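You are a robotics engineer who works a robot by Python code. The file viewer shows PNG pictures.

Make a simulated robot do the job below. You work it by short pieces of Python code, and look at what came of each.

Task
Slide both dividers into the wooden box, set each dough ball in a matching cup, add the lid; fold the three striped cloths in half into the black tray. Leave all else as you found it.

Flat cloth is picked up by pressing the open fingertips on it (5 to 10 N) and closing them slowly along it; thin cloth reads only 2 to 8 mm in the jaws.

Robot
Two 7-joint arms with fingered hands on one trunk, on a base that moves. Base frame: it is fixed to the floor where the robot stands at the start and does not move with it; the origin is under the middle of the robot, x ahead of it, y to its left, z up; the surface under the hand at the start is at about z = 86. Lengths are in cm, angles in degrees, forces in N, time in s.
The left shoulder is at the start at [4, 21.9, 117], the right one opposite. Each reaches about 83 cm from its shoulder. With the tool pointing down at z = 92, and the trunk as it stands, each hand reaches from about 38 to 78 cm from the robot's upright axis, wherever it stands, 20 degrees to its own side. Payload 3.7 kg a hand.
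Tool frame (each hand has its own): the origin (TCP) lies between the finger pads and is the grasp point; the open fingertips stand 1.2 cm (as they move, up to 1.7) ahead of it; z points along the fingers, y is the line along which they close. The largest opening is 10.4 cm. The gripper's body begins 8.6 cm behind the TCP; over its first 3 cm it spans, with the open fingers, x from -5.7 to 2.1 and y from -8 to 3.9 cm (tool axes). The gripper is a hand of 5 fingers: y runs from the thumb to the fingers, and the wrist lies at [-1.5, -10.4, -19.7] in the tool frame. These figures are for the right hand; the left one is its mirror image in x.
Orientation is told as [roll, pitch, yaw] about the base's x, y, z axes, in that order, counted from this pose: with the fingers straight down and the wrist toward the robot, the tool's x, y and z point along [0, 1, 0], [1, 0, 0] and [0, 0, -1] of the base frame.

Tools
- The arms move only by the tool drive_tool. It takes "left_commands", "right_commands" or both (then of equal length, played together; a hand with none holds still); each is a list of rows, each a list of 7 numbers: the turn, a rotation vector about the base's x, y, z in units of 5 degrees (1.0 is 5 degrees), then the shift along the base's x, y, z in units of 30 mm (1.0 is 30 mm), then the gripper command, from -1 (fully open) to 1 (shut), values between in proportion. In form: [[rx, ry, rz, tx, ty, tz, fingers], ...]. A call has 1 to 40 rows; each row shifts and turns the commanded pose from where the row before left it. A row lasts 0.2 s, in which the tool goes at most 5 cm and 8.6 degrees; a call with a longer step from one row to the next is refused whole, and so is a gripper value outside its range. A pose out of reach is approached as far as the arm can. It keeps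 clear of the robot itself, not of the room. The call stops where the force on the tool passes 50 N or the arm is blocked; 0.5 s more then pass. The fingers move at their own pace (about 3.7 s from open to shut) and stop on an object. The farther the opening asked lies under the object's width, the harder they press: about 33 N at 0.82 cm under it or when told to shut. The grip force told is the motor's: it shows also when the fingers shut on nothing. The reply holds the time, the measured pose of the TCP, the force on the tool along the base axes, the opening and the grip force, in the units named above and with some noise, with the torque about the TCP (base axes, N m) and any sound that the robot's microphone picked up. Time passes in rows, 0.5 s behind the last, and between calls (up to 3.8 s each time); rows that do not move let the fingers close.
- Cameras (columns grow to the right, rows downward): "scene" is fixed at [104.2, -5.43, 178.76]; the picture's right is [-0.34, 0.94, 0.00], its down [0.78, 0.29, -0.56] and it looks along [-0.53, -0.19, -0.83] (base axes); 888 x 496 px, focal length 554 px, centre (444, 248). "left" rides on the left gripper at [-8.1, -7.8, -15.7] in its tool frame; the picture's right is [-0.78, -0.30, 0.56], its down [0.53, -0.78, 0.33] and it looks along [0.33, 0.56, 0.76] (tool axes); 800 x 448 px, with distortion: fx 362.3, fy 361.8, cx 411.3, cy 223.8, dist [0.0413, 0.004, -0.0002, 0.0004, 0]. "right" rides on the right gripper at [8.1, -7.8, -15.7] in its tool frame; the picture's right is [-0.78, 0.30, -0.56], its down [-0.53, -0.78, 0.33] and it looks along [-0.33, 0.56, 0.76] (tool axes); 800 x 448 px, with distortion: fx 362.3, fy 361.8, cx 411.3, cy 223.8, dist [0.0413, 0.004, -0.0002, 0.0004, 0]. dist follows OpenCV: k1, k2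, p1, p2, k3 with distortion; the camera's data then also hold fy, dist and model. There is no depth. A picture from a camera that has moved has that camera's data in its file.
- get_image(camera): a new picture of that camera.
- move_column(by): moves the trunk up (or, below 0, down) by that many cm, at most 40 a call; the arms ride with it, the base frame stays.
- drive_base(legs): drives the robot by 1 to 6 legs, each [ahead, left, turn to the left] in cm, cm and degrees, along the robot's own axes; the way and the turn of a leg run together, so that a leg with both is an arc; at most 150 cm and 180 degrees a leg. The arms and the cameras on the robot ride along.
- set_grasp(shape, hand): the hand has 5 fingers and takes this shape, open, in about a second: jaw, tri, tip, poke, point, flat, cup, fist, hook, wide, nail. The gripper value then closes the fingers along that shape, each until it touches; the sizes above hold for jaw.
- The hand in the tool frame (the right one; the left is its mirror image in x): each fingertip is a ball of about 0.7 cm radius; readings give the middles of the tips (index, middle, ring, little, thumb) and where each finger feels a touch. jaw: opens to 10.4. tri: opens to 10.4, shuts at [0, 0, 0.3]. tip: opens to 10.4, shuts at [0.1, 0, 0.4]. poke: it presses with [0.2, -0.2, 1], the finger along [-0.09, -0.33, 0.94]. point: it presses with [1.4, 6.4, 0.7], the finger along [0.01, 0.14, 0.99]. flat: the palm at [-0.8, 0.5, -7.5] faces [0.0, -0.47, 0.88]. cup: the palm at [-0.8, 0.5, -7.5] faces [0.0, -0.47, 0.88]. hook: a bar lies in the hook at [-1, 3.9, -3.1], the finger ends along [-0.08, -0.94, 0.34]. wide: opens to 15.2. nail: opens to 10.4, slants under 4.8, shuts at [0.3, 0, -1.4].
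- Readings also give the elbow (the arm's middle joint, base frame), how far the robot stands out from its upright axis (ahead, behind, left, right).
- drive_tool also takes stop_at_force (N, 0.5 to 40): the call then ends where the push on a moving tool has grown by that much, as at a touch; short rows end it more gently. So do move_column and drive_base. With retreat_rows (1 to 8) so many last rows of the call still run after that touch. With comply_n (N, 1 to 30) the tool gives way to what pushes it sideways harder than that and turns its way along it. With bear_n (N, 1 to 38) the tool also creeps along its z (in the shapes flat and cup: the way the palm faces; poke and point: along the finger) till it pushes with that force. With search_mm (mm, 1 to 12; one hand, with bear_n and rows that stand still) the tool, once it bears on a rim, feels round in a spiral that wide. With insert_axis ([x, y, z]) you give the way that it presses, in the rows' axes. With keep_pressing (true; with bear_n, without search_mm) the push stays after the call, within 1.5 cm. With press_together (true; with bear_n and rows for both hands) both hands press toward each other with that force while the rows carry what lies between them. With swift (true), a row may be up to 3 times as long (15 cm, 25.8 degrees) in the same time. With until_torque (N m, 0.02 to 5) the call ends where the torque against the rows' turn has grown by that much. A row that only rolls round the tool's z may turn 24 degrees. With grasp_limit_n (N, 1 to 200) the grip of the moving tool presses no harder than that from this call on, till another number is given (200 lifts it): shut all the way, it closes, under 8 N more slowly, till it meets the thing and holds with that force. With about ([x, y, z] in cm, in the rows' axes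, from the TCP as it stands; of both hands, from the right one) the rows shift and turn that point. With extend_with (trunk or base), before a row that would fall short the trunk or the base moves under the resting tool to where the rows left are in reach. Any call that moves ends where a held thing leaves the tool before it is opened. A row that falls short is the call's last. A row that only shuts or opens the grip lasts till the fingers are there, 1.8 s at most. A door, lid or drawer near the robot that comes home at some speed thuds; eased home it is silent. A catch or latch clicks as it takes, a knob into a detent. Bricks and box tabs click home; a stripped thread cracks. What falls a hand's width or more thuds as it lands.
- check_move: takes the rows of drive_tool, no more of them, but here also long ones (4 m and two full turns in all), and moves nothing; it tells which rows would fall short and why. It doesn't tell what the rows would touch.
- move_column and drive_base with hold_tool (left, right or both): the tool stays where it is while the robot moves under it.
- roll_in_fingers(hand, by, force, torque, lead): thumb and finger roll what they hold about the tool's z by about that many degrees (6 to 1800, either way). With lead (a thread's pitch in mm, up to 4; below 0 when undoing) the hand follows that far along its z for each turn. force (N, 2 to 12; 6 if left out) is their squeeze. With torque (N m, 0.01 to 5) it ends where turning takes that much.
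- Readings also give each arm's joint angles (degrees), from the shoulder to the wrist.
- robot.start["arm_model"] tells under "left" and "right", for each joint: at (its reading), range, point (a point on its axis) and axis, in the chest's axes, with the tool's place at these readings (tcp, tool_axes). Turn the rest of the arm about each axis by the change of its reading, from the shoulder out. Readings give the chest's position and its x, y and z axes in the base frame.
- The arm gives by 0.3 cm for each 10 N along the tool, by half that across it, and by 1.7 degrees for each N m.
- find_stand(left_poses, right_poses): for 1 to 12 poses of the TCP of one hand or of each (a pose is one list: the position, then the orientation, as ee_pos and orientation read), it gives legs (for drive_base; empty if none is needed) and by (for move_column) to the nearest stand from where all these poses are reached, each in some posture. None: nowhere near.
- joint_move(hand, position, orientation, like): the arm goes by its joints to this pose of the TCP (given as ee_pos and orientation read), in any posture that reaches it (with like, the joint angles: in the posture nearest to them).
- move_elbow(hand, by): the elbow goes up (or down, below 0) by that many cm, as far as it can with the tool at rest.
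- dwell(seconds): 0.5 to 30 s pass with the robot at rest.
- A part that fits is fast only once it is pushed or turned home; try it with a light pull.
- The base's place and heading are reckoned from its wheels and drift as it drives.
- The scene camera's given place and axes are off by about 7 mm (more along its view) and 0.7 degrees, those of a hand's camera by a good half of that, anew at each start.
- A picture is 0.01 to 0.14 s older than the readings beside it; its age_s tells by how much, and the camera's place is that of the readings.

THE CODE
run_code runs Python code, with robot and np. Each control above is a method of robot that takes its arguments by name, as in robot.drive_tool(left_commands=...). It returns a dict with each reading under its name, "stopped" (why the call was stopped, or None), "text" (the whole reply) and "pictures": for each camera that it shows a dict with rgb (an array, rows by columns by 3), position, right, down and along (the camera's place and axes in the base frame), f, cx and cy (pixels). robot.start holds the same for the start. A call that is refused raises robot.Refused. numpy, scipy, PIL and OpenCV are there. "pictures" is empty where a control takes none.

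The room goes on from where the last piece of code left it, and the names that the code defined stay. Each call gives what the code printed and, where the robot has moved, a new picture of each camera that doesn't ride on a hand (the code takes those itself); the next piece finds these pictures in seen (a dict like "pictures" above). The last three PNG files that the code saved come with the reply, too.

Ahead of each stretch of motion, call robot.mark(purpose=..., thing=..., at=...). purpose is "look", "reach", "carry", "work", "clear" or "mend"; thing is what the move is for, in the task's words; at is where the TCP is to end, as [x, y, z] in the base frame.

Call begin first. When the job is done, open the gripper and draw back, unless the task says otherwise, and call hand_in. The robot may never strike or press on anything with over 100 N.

Request:
begin()

```text
The code runs in /workdir/runs/start0.
time: 0.0
left_ee_pos: [61.0, -3.82, 97.56]
left_orientation: [0.3, 0.3, 0.4]
left_ft_force: [0.0, 0.0, 0.0]
left_moment: [0.0, 0.0, 0.0]
left_finger_gap: 10.36
left_grasp_force: 0.1
left_shape: jaw
left_fingertips: [[-0.61, 5.7, 0.31], [1.15, 5.94, 0.42], [2.75, 6.0, 0.01], [4.24, 5.73, -1.98], [0.02, -5.96, 0.16]]
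left_joint angles: [77.0, 3.2, -67.7, 69.7, 37.8, -86.3, 58.4]
left_elbow: [35.11, 21.81, 110.6]
right_ee_pos: [34.68, -47.69, 101.02]
right_orientation: [0.5, 0.1, -0.1]
right_ft_force: [0.0, 0.0, 0.0]
right_moment: [0.0, 0.0, 0.0]
right_finger_gap: 10.37
right_grasp_force: 0.0
right_shape: jaw
right_fingertips: [[0.6, 5.75, 0.24], [-1.11, 5.92, 0.42], [-2.83, 5.87, 0.03], [-4.24, 5.71, -1.87], [0.0, -5.85, 0.19]]
right_joint angles: [-10.2, 57.1, 47.8, 120.1, 69.3, -97.1, 4.6]
right_elbow: [2.5, -49.4, 101.09]
trunk travel left (down, up): [-40.7, 6.5]
robot x, y, heading: [0.01, -0.16, 0.1]
stands out: [68.0, 34.0, 29.0, 56.0]
chest position: [0.2, -0.26, 116.94]
chest axes: [[1.0, 0.0, -0.0017], [0.0, 1.0, 0.0023], [0.0017, -0.0023, 1.0]]
at 0 s; pictures: scene
```

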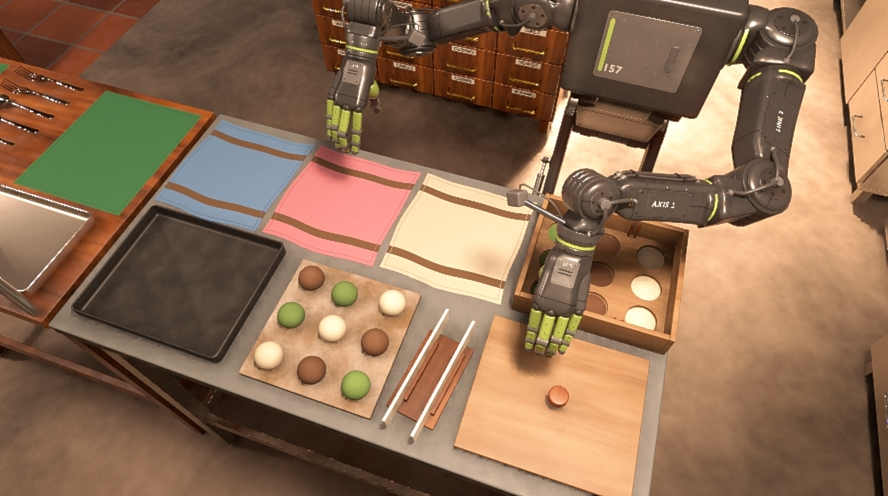

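```python
import numpy as np, cv2, json
from PIL import Image
print(robot.start.keys())
for k,v in robot.start.items():
    if k not in('pictures','text'): print(k, v)
P={}
for c in ['scene','left','right']:
    r=robot.get_image(camera=c)
    p=r['pictures'][c]; P[c]=p
    print(c,{k:v for k,v in p.items() if k!='rgb'})
    im=Image.fromarray(p['rgb']); 
    if c=='scene': im=im.resize((im.width*2,im.height*2),Image.LANCZOS)
    im.save(f'{c}0.png')
```

```text
dict_keys(['stopped', 'text', 'time', 'left_ee_pos', 'left_orientation', 'left_ft_force', 'left_moment', 'left_finger_gap', 'left_grasp_force', 'left_shape', 'left_fingertips', 'left_joint angles', 'left_elbow', 'right_ee_pos', 'right_orientation', 'right_ft_force', 'right_moment', 'right_finger_gap', 'right_grasp_force', 'right_shape', 'right_fingertips', 'right_joint angles', 'right_elbow', 'trunk travel left (down, up)', 'robot x, y, heading', 'stands out', 'chest position', 'chest axes', 'pictures', 'arm_model'])
stopped None
time 0.0
left_ee_pos [61.0, -3.82, 97.56]
left_orientation [0.3, 0.3, 0.4]
left_ft_force [0.0, 0.0, 0.0]
left_moment [0.0, 0.0, 0.0]
left_finger_gap 10.36
left_grasp_force 0.1
left_shape jaw
left_fingertips [[-0.61, 5.7, 0.31], [1.15, 5.94, 0.42], [2.75, 6.0, 0.01], [4.24, 5.73, -1.98], [0.02, -5.96, 0.16]]
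left_joint angles [77.0, 3.2, -67.7, 69.7, 37.8, -86.3, 58.4]
left_elbow [35.11, 21.81, 110.6]
right_ee_pos [34.68, -47.69, 101.02]
right_orientation [0.5, 0.1, -0.1]
right_ft_force [0.0, 0.0, 0.0]
right_moment [0.0, 0.0, 0.0]
right_finger_gap 10.37
right_grasp_force 0.0
right_shape jaw
right_fingertips [[0.6, 5.75, 0.24], [-1.11, 5.92, 0.42], [-2.83, 5.87, 0.03], [-4.24, 5.71, -1.87], [0.0, -5.85, 0.19]]
right_joint angles [-10.2, 57.1, 47.8, 120.1, 69.3, -97.1, 4.6]
right_elbow [2.5, -49.4, 101.09]
trunk travel left (down, up) [-40.7, 6.5]
robot x, y, heading [0.01, -0.16, 0.1]
stands out [68.0, 34.0, 29.0, 56.0]
chest position [0.2, -0.26, 116.94]
chest axes [[1.0, 0.0, -0.0017], [0.0, 1.0, 0.0023], [0.0017, -0.0023, 1.0]]
arm_model {'left': {'at': [77.02, 3.19, -67.68, 69.73, 37.76, -86.26, 58.4], 'range': [[-66.0, 170.0], [-23.0, 147.0], [-147.0, 147.0], [2.0, 144.0], [-164.0, 164.0], [-115.0, 115.0], [-172.0, 172.0]], 'point': [[3.8, 15.33, 0.03], [3.8, 22.18, 0.02], [13.06, 22.7, -2.1], [34.94, 22.08, -6.33], [41.02, 14.89, -4.55], [50.25, -1.96, 0.66], [53.55, -1.94, -3.74]], 'axis': [[0.0, -1.0, 0.0023], [0.2229, 0.0022, 0.9748], [-0.9733, -0.0551, 0.2227], [-0.1856, -0.3812, -0.9057], [-0.4637, 0.8466, -0.2613], [-0.6773, -0.5288, -0.5115], [-0.6003, -0.0049, 0.7998]], 'slides': [False, False, False, False, False, False, False], 'tcp': [60.67, -3.38, -19.09], 'tool_axes': [[-0.0075, 1.0, 0.0005], [1.0, 0.0075, -0.0019], [-0.0019, 0.0004, -1.0]]}, 'right': {'at': [-10.21, 57.14, 47.8, 120.09, 69.34, -97.1, 4.6], 'range': [[-66.0, 170.0], [-23.0, 147.0], [-147.0, 147.0], [2.0, 144.0], [-164.0, 164.0], [-115.0, 115.0], [-172.0, 172.0]], 'point': [[3.8, -14.8, 0.1], [3.8, -21.65, 0.11], [2.89, -29.65, -4.95], [2.32, -49.13, -15.78], [9.62, -50.29, -9.68], [23.85, -48.8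, 4.17], [27.16, -48.79, -0.22]], 'axis': [[0.0, -1.0, 0.0023], [-0.9845, 0.0004, 0.1755], [-0.0952, -0.8412, -0.5323], [-0.6303, -0.3629, 0.6863], [0.7145, 0.0749, 0.6957], [0.0619, -0.9971, 0.0437], [0.6033, 0.0025, -0.7975]], 'slides': [False, False, False, False, False, False, False], 'tcp': [34.33, -47.23, -15.53], 'tool_axes': [[0.0021, 1.0, 0.0047], [1.0, -0.0021, 0.0019], [0.0019, 0.0047, -1.0]]}}
scene {'position': array([104.2 ,  -5.43, 178.76]), 'right': array([-0.3445,  0.9388,  0.    ]), 'down': array([ 0.7777,  0.2854, -0.56  ]), 'along': array([-0.5257, -0.193 , -0.8285]), 'f': 554.3, 'cx': 444.0, 'cy': 248.0, 'age_s': 0.096}
left {'position': array([ 53.4 , -12.1 , 113.21]), 'right': array([-0.2926, -0.776 , -0.5589]), 'down': array([-0.7833,  0.5297, -0.3254]), 'along': array([ 0.5485,  0.3426, -0.7628]), 'f': 362.3, 'cx': 411.3, 'cy': 223.8, 'fy': 361.8, 'dist': array([ 0.0413,  0.004 , -0.0002,  0.0004,  0.    ]), 'model': 'radial', 'age_s': 0.095}
right {'position': array([ 26.89, -39.67, 116.77]), 'right': array([ 0.2961, -0.7815,  0.549 ]), 'down': array([-0.7781, -0.5308, -0.3359]), 'along': array([ 0.554 , -0.3277, -0.7654]), 'f': 362.3, 'cx': 411.3, 'cy': 223.8, 'fy': 361.8, 'dist': array([ 0.0413,  0.004 , -0.0002,  0.0004,  0.    ]), 'model': 'radial', 'age_s': 0.102}
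at 0 s; pictures: scene0.png, left0.png, right0.png
```

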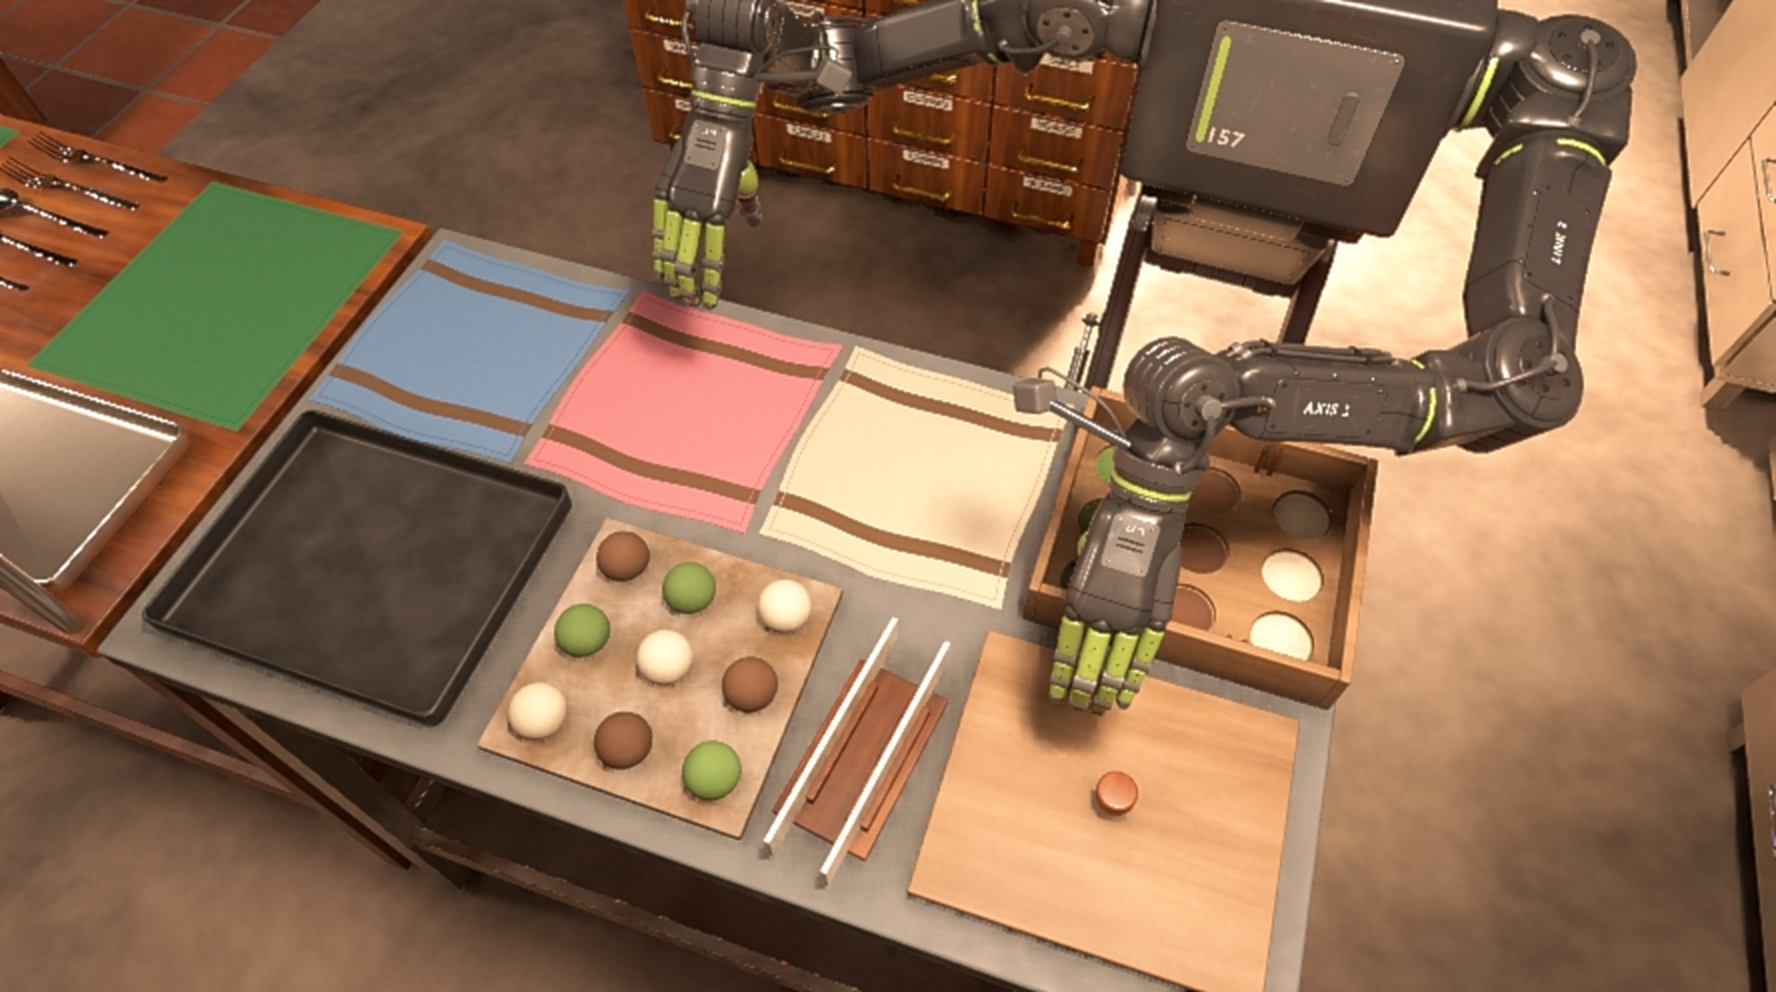

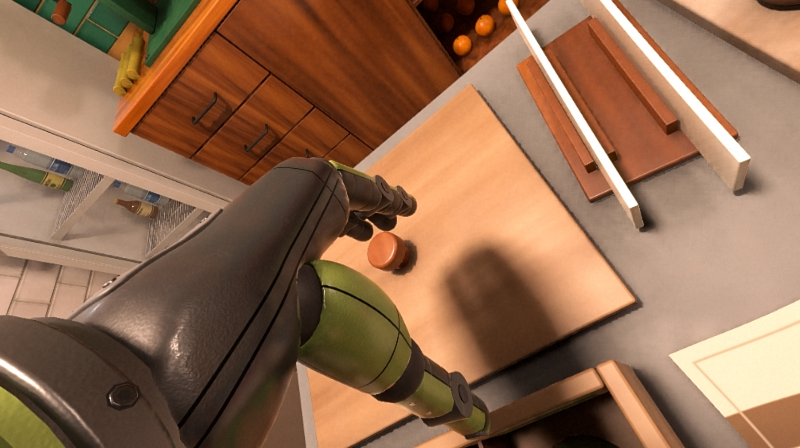

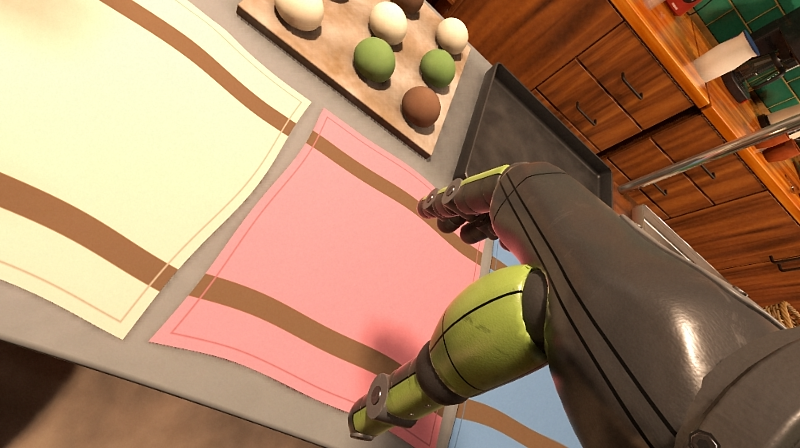

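```python
from scipy.spatial.transform import Rotation as Rot
def ray(p,u,v):
    fx=p['f']; fy=p.get('fy',fx)
    if 'dist' in p:
        K=np.array([[fx,0,p['cx']],[0,fy,p['cy']],[0,0,1]])
        x,y=cv2.undistortPoints(np.array([[[u,v]]],float),K,np.array(p['dist']))[0,0]
    else: x,y=(u-p['cx'])/fx,(v-p['cy'])/fy
    d=x*p['right']+y*p['down']+p['along']
    return np.array(p['position'],float),d/np.linalg.norm(d)
def onz(p,u,v,z):
    o,d=ray(p,u,v); return o+d*(z-o[2])/d[2]
def proj(p,X):
    X=np.atleast_2d(np.array(X,float))-p['position']
    z=X@p['along']; x=X@p['right']/z; y=X@p['down']/z
    if 'dist' in p:
        k1,k2,p1,p2,k3=p['dist']; r2=x*x+y*y; s=1+k1*r2+k2*r2*r2+k3*r2**3
        x,y=x*s+2*p1*x*y+p2*(r2+2*x*x), y*s+p1*(r2+2*y*y)+2*p2*x*y
    return np.stack([p['f']*x+p['cx'],p.get('fy',p['f'])*y+p['cy']],1)
def tri(*obs):
    A=np.zeros((3,3));b=np.zeros(3);L=[]
    for p,u,v in obs:
        o,d=ray(p,u,v);M=np.eye(3)-np.outer(d,d);A+=M;b+=M@o;L.append((o,M))
    X=np.linalg.solve(A,b)
    return X.round(2),[round(float(np.linalg.norm(M@(X-o))),2) for o,M in L]
def ortho(p,z,x0,x1,y0,y1,s=10,name=None,grid=5):
    # picture: up = +x, left=+y
    xs=x1-(np.arange(int((x1-x0)*s))+.5)/s; ys=y1-(np.arange(int((y1-y0)*s))+.5)/s
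    YY,XX=np.meshgrid(ys,xs)
    Q=np.stack([XX.ravel(),YY.ravel(),np.full(XX.size,z)],1)
    uv=proj(p,Q).astype(np.float32)
    uv[((Q-p['position'])@p['along'])<1]=-10
    im=cv2.remap(p['rgb'],uv[:,0].reshape(XX.shape),uv[:,1].reshape(XX.shape),cv2.INTER_CUBIC)
    im=np.ascontiguousarray(im)
    if grid:
        ov=im.copy()
        for x in np.arange(np.ceil(x0/grid)*grid,x1,grid):
            r=int((x1-x)*s); cv2.line(ov,(0,r),(im.shape[1],r),(0,255,255),1); cv2.putText(im,f'{x:g}',(2,r-2),0,.45,(0,255,255),1);cv2.putText(ov,f'{x:g}',(2,r-2),0,.45,(0,255,255),1)
        for y in np.arange(np.ceil(y0/grid)*grid,y1,grid):
            c=int((y1-y)*s); cv2.line(ov,(c,0),(c,im.shape[0]),(0,255,255),1); cv2.putText(im,f'{y:g}',(c+2,12),0,.45,(0,255,255),1);cv2.putText(ov,f'{y:g}',(c+2,12),0,.45,(0,255,255),1)
        im=cv2.addWeighted(im,.7,ov,.3,0)
    if name: Image.fromarray(im).save(name)
    return im
def crop(p,u0,v0,u1,v1,s=4,name='crop.png',grid=20,pts=None,gamma=1):
    a=p['rgb'][v0:v1,u0:u1]
    if gamma!=1: a=(255*(a/255.)**gamma).astype(np.uint8)
    im=np.ascontiguousarray(cv2.resize(a,None,fx=s,fy=s,interpolation=cv2.INTER_CUBIC))
    if grid:
        for u in range(int(np.ceil(u0/grid)*grid),u1,grid):
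            c=int((u-u0+.5)*s); cv2.line(im,(c,0),(c,8),(0,255,255),1); cv2.putText(im,str(u),(c+2,18),0,.4,(0,255,255),1)
            for v in range(int(np.ceil(v0/grid)*grid),v1,grid):
                r=int((v-v0+.5)*s); cv2.circle(im,(c,r),1,(0,255,255),-1)
        for v in range(int(np.ceil(v0/grid)*grid),v1,grid):
            r=int((v-v0+.5)*s); cv2.line(im,(0,r),(8,r),(0,255,255),1); cv2.putText(im,str(v),(10,r+4),0,.4,(0,255,255),1)
    if pts is not None:
        for u,v in pts: cv2.circle(im,(int((u-u0+.5)*s),int((v-v0+.5)*s)),2,(255,0,255),-1)
    Image.fromarray(im).save(name); return im
S0,L0,R0=P['scene'],P['left'],P['right']
crop(S0,360,290,520,460,6,'a.png',10)
crop(L0,480,0,800,260,4,'b.png',20)
crop(S0,495,170,705,370,5,'c.png',10,gamma=.7)
```

```text
at 0 s; pictures: a.png, b.png, c.png
```

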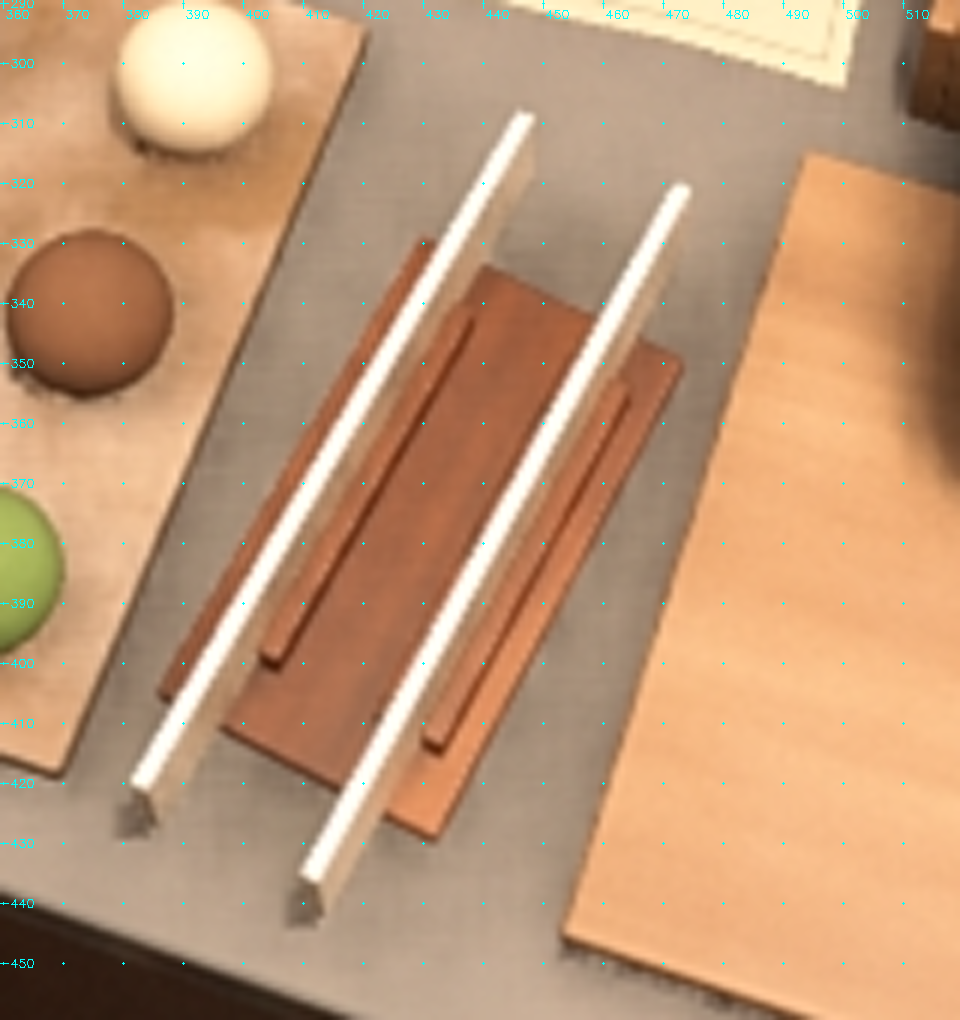

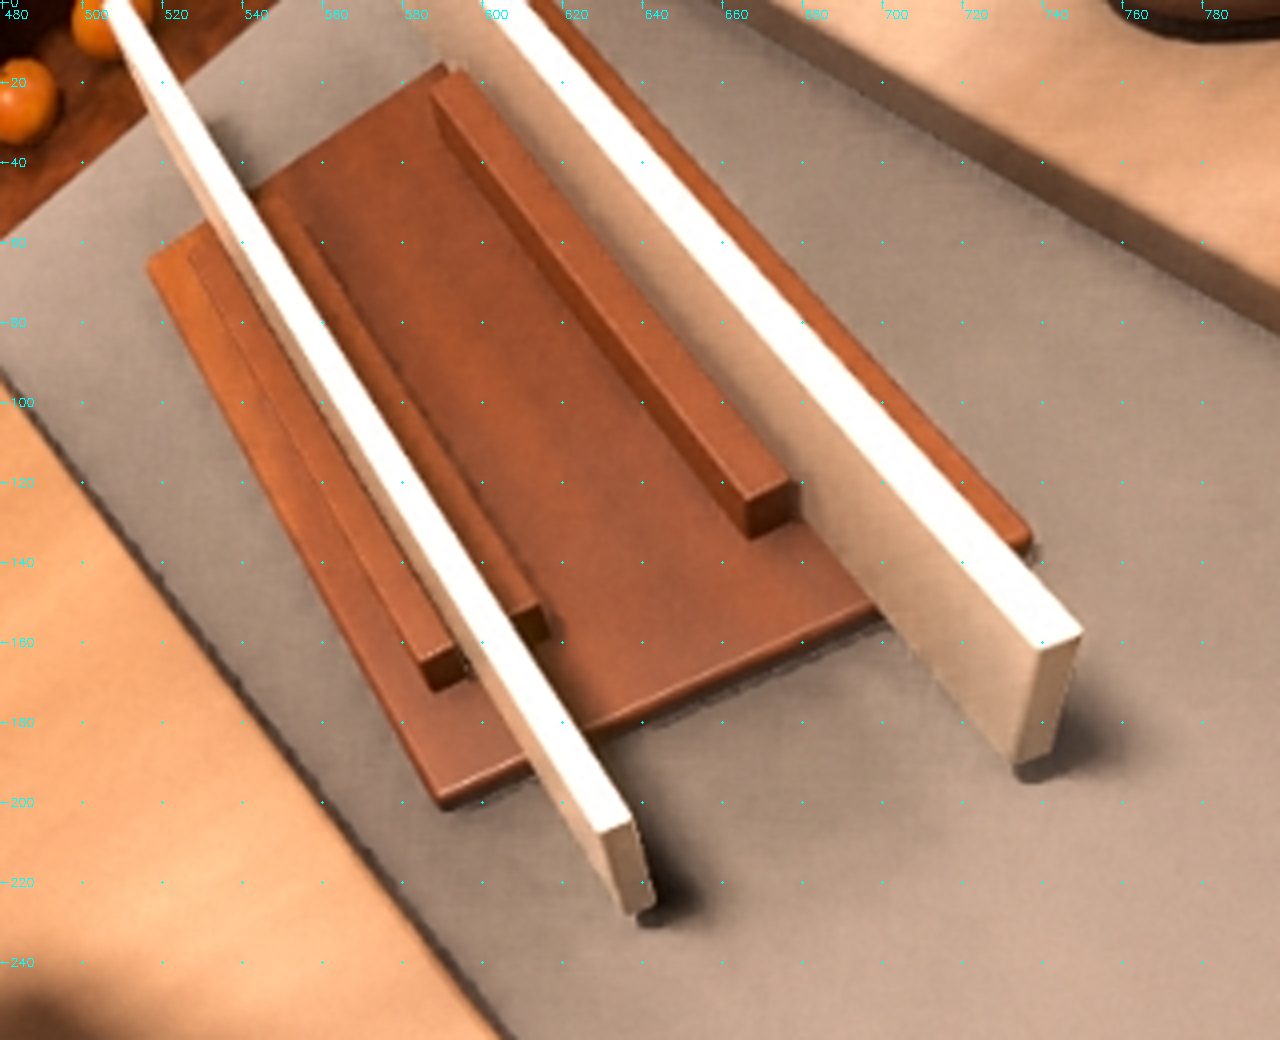

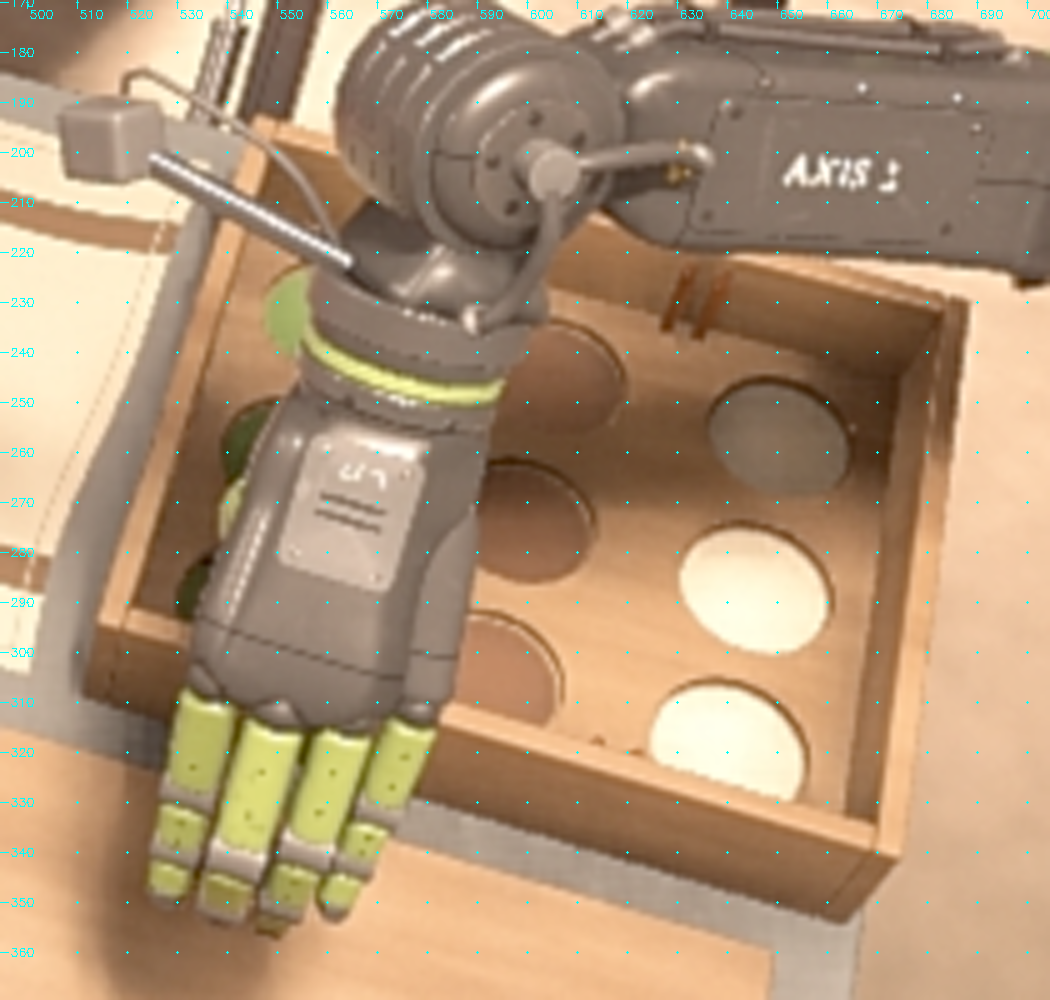

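```python
for n,a,b in [('divA top near',(447.2,308.5),(744.5,160)),('divB top near',(473.2,320.3),(633,205)),('lid c1',(494,315),(636,302)),('lid c2',(453.5,445),(472,84)),('cream c',(500.5,304),(669,355)),('box c',(514,294.5),(612,360)),('rack',(473.3,349.5),(589.5,199)),('rack2',(432,428.5),(516,65.5)),('knob',(558,395.5),(383,250))]:
    print(n,tri((S0,*a),(L0,*b)))
for n,a,b in [('cream',(380.5,265.5),(312,101)),('pink',(373,265),(324,109)),('pink',(421,173),(150,341)),('cream',(427,173),(123,338)),('brown',(311.5,277.5),(421,106)),('green',(344.5,293.5),(374,59)),('green',(291,314.5),(437,68)),('white',(332,328),(388,22)),('white',(268.5,355),(452,35)),('board',(303,259.5),(428,154))]:
    print(n,tri((S0,*a),(R0,*b)))
ortho(S0,85,20,95,-105,30,12,'a.png')
```

```text
divA top near (array([ 60.95, -20.35,  91.58]), [0.41, 0.41])
divB top near (array([ 61.56, -15.39,  91.81]), [0.29, 0.29])
lid c1 (array([ 57.68, -12.66,  88.71]), [0.19, 0.19])
lid c2 (array([ 81.53, -11.93,  87.54]), [0.2, 0.2])
cream c (array([ 54.79, -12.35,  88.09]), [0.1, 0.1])
box c (array([ 55.08, -10.26,  93.48]), [0.1, 0.1])
rack (array([ 64.96, -14.11,  87.76]), [0.23, 0.23])
rack2 (array([ 80.21, -16.02,  87.17]), [0.32, 0.32])
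knob (array([69.07,  1.39, 90.58]), [0.04, 0.04])
cream (array([ 54.15, -37.18,  86.99]), [0.13, 0.13])
pink (array([ 54.44, -38.6 ,  86.82]), [0.06, 0.06])
pink (array([ 29.22, -38.36,  87.22]), [0.03, 0.03])
cream (array([ 28.85, -37.07,  87.33]), [0.01, 0.01])
brown (array([ 62.17, -47.4 ,  88.99]), [0.09, 0.09])
green (array([ 63.15, -40.07,  89.03]), [0.05, 0.05])
green (array([ 70.35, -47.24,  88.87]), [0.11, 0.11])
white (array([ 70.28, -39.07,  89.07]), [0.04, 0.04])
white (array([ 78.65, -47.09,  88.96]), [0.06, 0.06])
board (array([ 58.33, -51.41,  87.33]), [0.33, 0.33])
at 0 s; pictures: a.png
```

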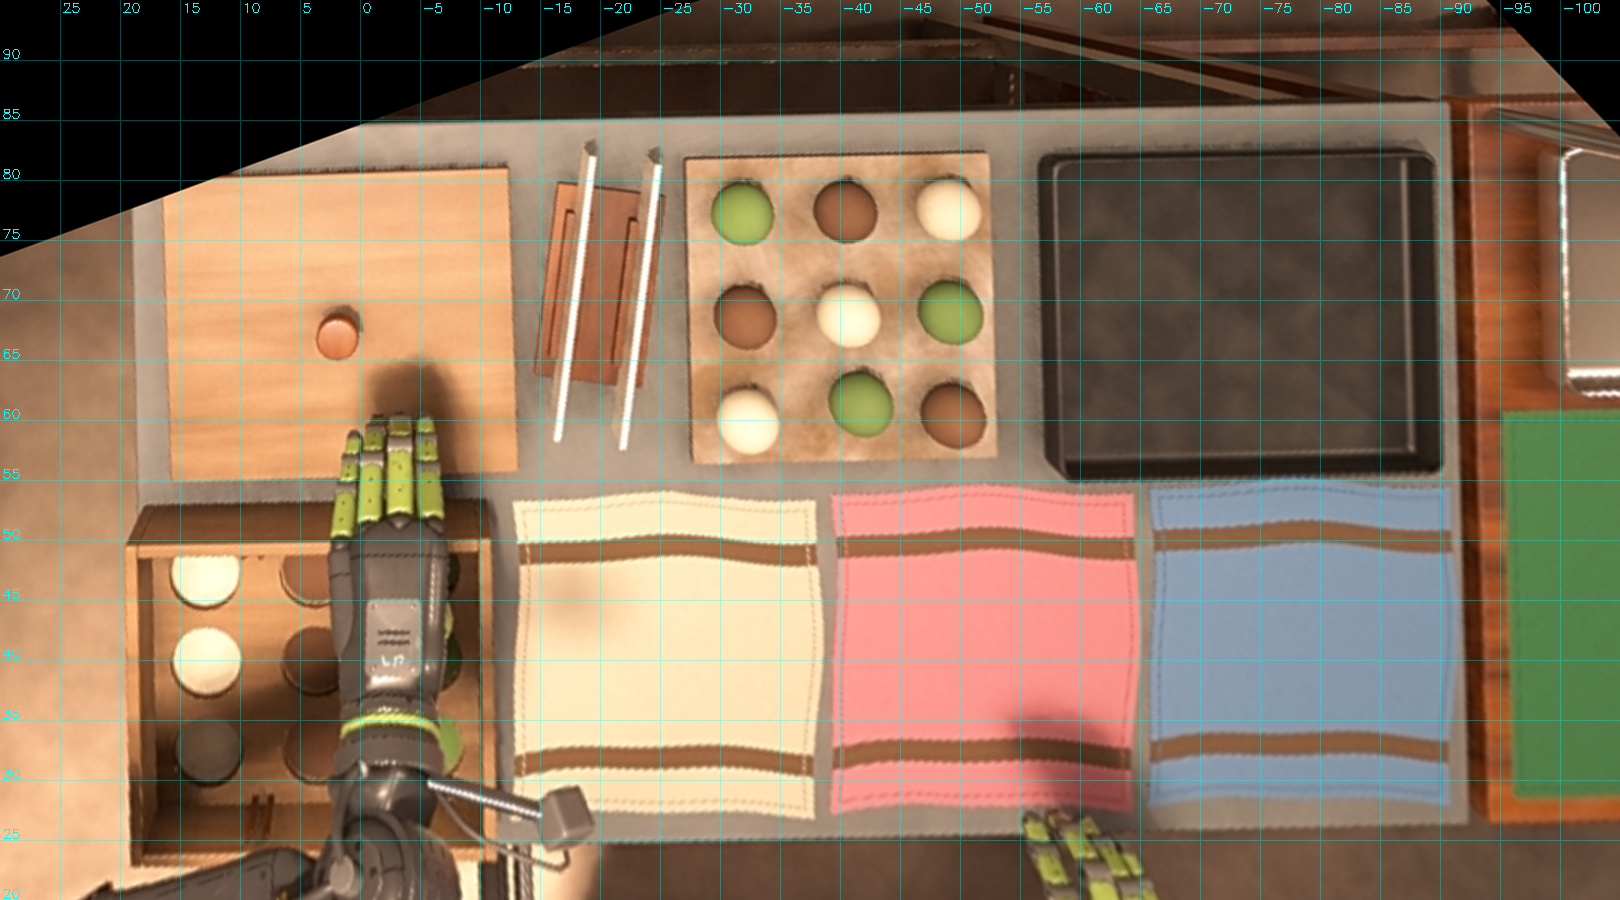

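```python
B0=np.array([[0,1,0],[1,0,0],[0,0,-1]],float).T
def Rm(rpy): return Rot.from_euler('xyz',rpy,degrees=True).as_matrix()@B0
def rpy(R): return Rot.from_matrix(R@B0.T).as_euler('xyz',degrees=True)
def RV(v): return Rot.from_rotvec(np.radians(v)).as_matrix()
AM=robot.start['arm_model']
def fk(h,q):
    m=AM[h]; R=np.eye(3); t=np.zeros(3); pts=[];ax=[]
    for i in range(7):
        a=np.array(m['axis'][i]);a/=np.linalg.norm(a);p=np.array(m['point'][i])
        pts.append(R@p+t);ax.append(R@a)
        Ri=Rot.from_rotvec(a*np.radians(q[i]-m['at'][i])).as_matrix()
        t=R@(p-Ri@p)+t; R=R@Ri
    return R@np.array(m['tcp'])+t, R@np.array(m['tool_axes']).T, np.array(pts), np.array(ax)
def ik(h,pos,R,q0=None,base=(0,0,0),cz=116.94,it=80):
    Rb=RV([0,0,base[2]]); pos=Rb.T@(np.array(pos,float)-[base[0],base[1],cz])-[.2,0,0]; R=Rb.T@R
    rg=np.array(AM[h]['range']); q=np.array(AM[h]['at'] if q0 is None else q0,float)
    mid=rg.mean(1); half=(rg[:,1]-rg[:,0])/2
    for k in range(it):
        p,Rc,pts,ax=fk(h,q)
        e=np.r_[pos-p,20*Rot.from_matrix(R@Rc.T).as_rotvec()]
        J=np.vstack([np.cross(ax,p-pts).T,20*ax.T])
        Ji=J.T@np.linalg.inv(J@J.T+4*np.eye(6))
        g=-((q-mid)/half)**5*0.1*(k<it-15)
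        dq=Ji@e+(np.eye(7)-Ji@J)@g
        dq=np.degrees(dq); dq*=min(1,15/max(1e-6,abs(dq).max()))
        q=np.clip(q+dq,rg[:,0]+2,rg[:,1]-2)
    p,Rc,pts,ax=fk(h,q)
    return q.round(0),round(float(np.linalg.norm(pos-p)),2),round(float(np.degrees(Rot.from_matrix(R@Rc.T).magnitude())),1),(Rb@pts[3]+[base[0],base[1],cz]).round(0)
for pose in ([[120,0,95,0,0,0]],[[90,-20,95,0,0,0]],[[73,-17,90,0,0,90]],[[73,-17,90,0,0,90],[41,8,90,0,0,90]],[[79,-47,89,0,0,0],[34,13,89,0,0,45]]):
    try:
        r=robot.find_stand(right_poses=pose); print(pose,r['text'])
    except Exception as e: print(e)
print(robot.find_stand(left_poses=[[73,-17,90,0,0,-90],[41,8,90,0,0,-90]])['text'])
```

```text
[[120, 0, 95, 0, 0, 0]] legs: [[67.5, 45.0, 0.0]]
by: 0.0
[[90, -20, 95, 0, 0, 0]] legs: [[22.5, -15.0, 0.0], [0.0, 0.0, 15.0]]
by: 0.0
[[73, -17, 90, 0, 0, 90]] legs: [[22.5, -15.0, 0.0]]
by: 0.0
[[73, -17, 90, 0, 0, 90], [41, 8, 90, 0, 0, 90]] legs: [[22.5, -15.0, 0.0]]
by: 0.0
[[79, -47, 89, 0, 0, 0], [34, 13, 89, 0, 0, 45]] legs: [[15.0, -15.0, 0.0], [0.0, 0.0, 30.0]]
by: 0.0
legs: [[22.5, -22.5, 0.0]]
by: 0.0
at 0 s; pictures: scene
```

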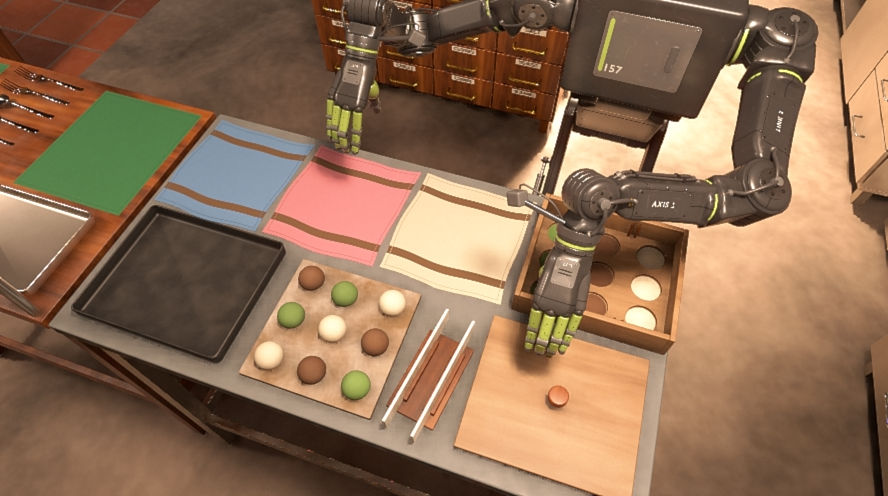

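```python
crop(S0,480,60,740,260,5,'a.png',20,gamma=.7)
crop(S0,0,300,560,496,3,'b.png',20,gamma=.5)
for X in ([0,0,0],[25,0,0],[25,25,0],[25,-25,0],[-25,-25,0],[-25,25,0],[0,0,30],[0,0,60],[0,0,100],[10,0,100],[25,-25,20],[25,25,20]): print(X,proj(S0,X).round())
```

```text
[0, 0, 0] [[557. 305.]]
[25, 0, 0] [[539. 366.]]
[25, 25, 0] [[612. 390.]]
[25, -25, 0] [[470. 342.]]
[-25, -25, 0] [[510. 233.]]
[-25, 25, 0] [[637. 270.]]
[0, 0, 30] [[572. 260.]]
[0, 0, 60] [[593. 201.]]
[0, 0, 100] [[635.  83.]]
[10, 0, 100] [[627. 113.]]
[25, -25, 20] [[472. 316.]]
[25, 25, 20] [[629. 367.]]
at 0 s; pictures: a.png, b.png
```

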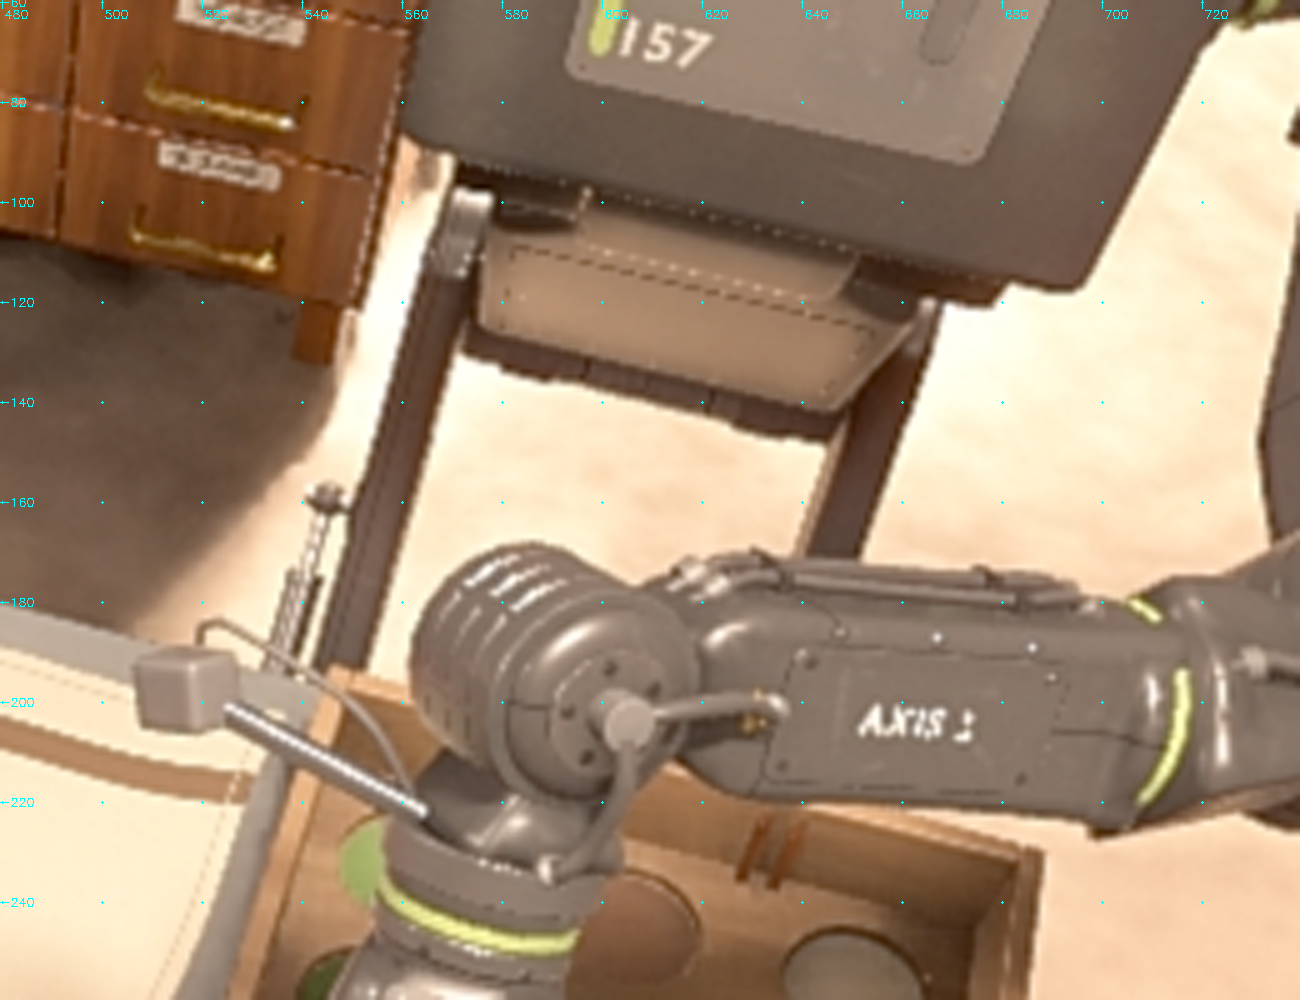

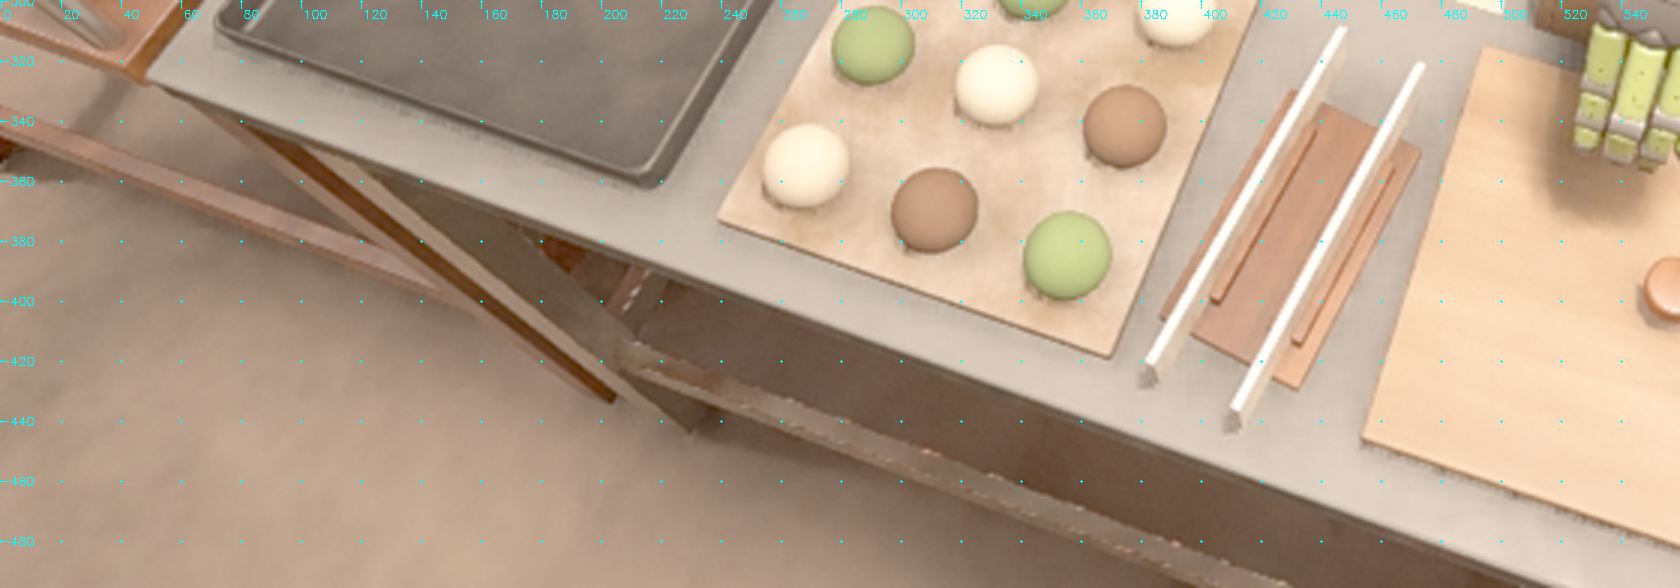

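```python
crop(R0,0,300,400,448,4,'a.png',20,gamma=.45)
for uv in [(0,447),(0,345),(70,365),(30,420),(100,447),(280,447)]:
    print(uv,onz(R0,*uv,0).round(),onz(R0,*uv,25).round())
for uv in [(572,100),(570,112),(548,190),(662,122),(645,170),(545,160),(536,192)]:
    o,d=ray(S0,*uv)
    print(uv,[ (o+d*(y-o[1])/d[1]).round() for y in ((-10,-11,-13) if uv[0]<600 else (10,11,13))])
# far stretcher / leg
print(onz(S0,230,442,0), [onz(S0,210,418,z).round() for z in (10,15,20,25)],[onz(S0,420,494,z).round() for z in (10,15,20,25)])
crop(S0,150,360,290,460,8,'b.png',20,gamma=.45)
```

```text
(0, 447) [ 11. -25.   0.] [ 14. -28.  25.]
(0, 345) [ 26. -12.   0.] [ 26. -18.  25.]
(70, 365) [ 26. -25.   0.] [ 27. -28.  25.]
(30, 420) [ 16. -26.   0.] [ 18. -29.  25.]
(100, 447) [ 15. -40.   0.] [ 17. -40.  25.]
(280, 447) [ 25. -77.   0.] [ 25. -69.  25.]
(572, 100) [array([ 33., -10., 120.]), array([ 18., -11., 107.]), array([-13., -13.,  81.])]
(570, 112) [array([ 31., -10., 115.]), array([ 15., -11., 101.]), array([-17., -13.,  73.])]
(548, 190) [array([ 38., -10., 103.]), array([ 24., -11.,  87.]), array([ -5., -13.,  54.])]
(662, 122) [array([-12.,  10.,  82.]), array([-19.,  11.,  75.]), array([-35.,  13.,  63.])]
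(645, 170) [array([-5., 10., 71.]), array([-12.,  11.,  64.]), array([-26.,  13.,  50.])]
(545, 160) [array([ 56., -10., 129.]), array([ 45., -11., 118.]), array([ 24., -13.,  96.])]
(536, 192) [array([ 58., -10., 125.]), array([ 48., -11., 114.]), array([ 28., -13.,  90.])]
[ 83.1726898  -84.91838756   0.        ] [array([ 80., -90.,  10.]), array([ 81., -88.,  15.]), array([ 82., -85.,  20.]), array([ 82., -83.,  25.])] [array([ 78., -22.,  10.]), array([ 79., -22.,  15.]), array([ 80., -21.,  20.]), array([ 81., -21.,  25.])]
at 0 s; pictures: a.png, b.png
```

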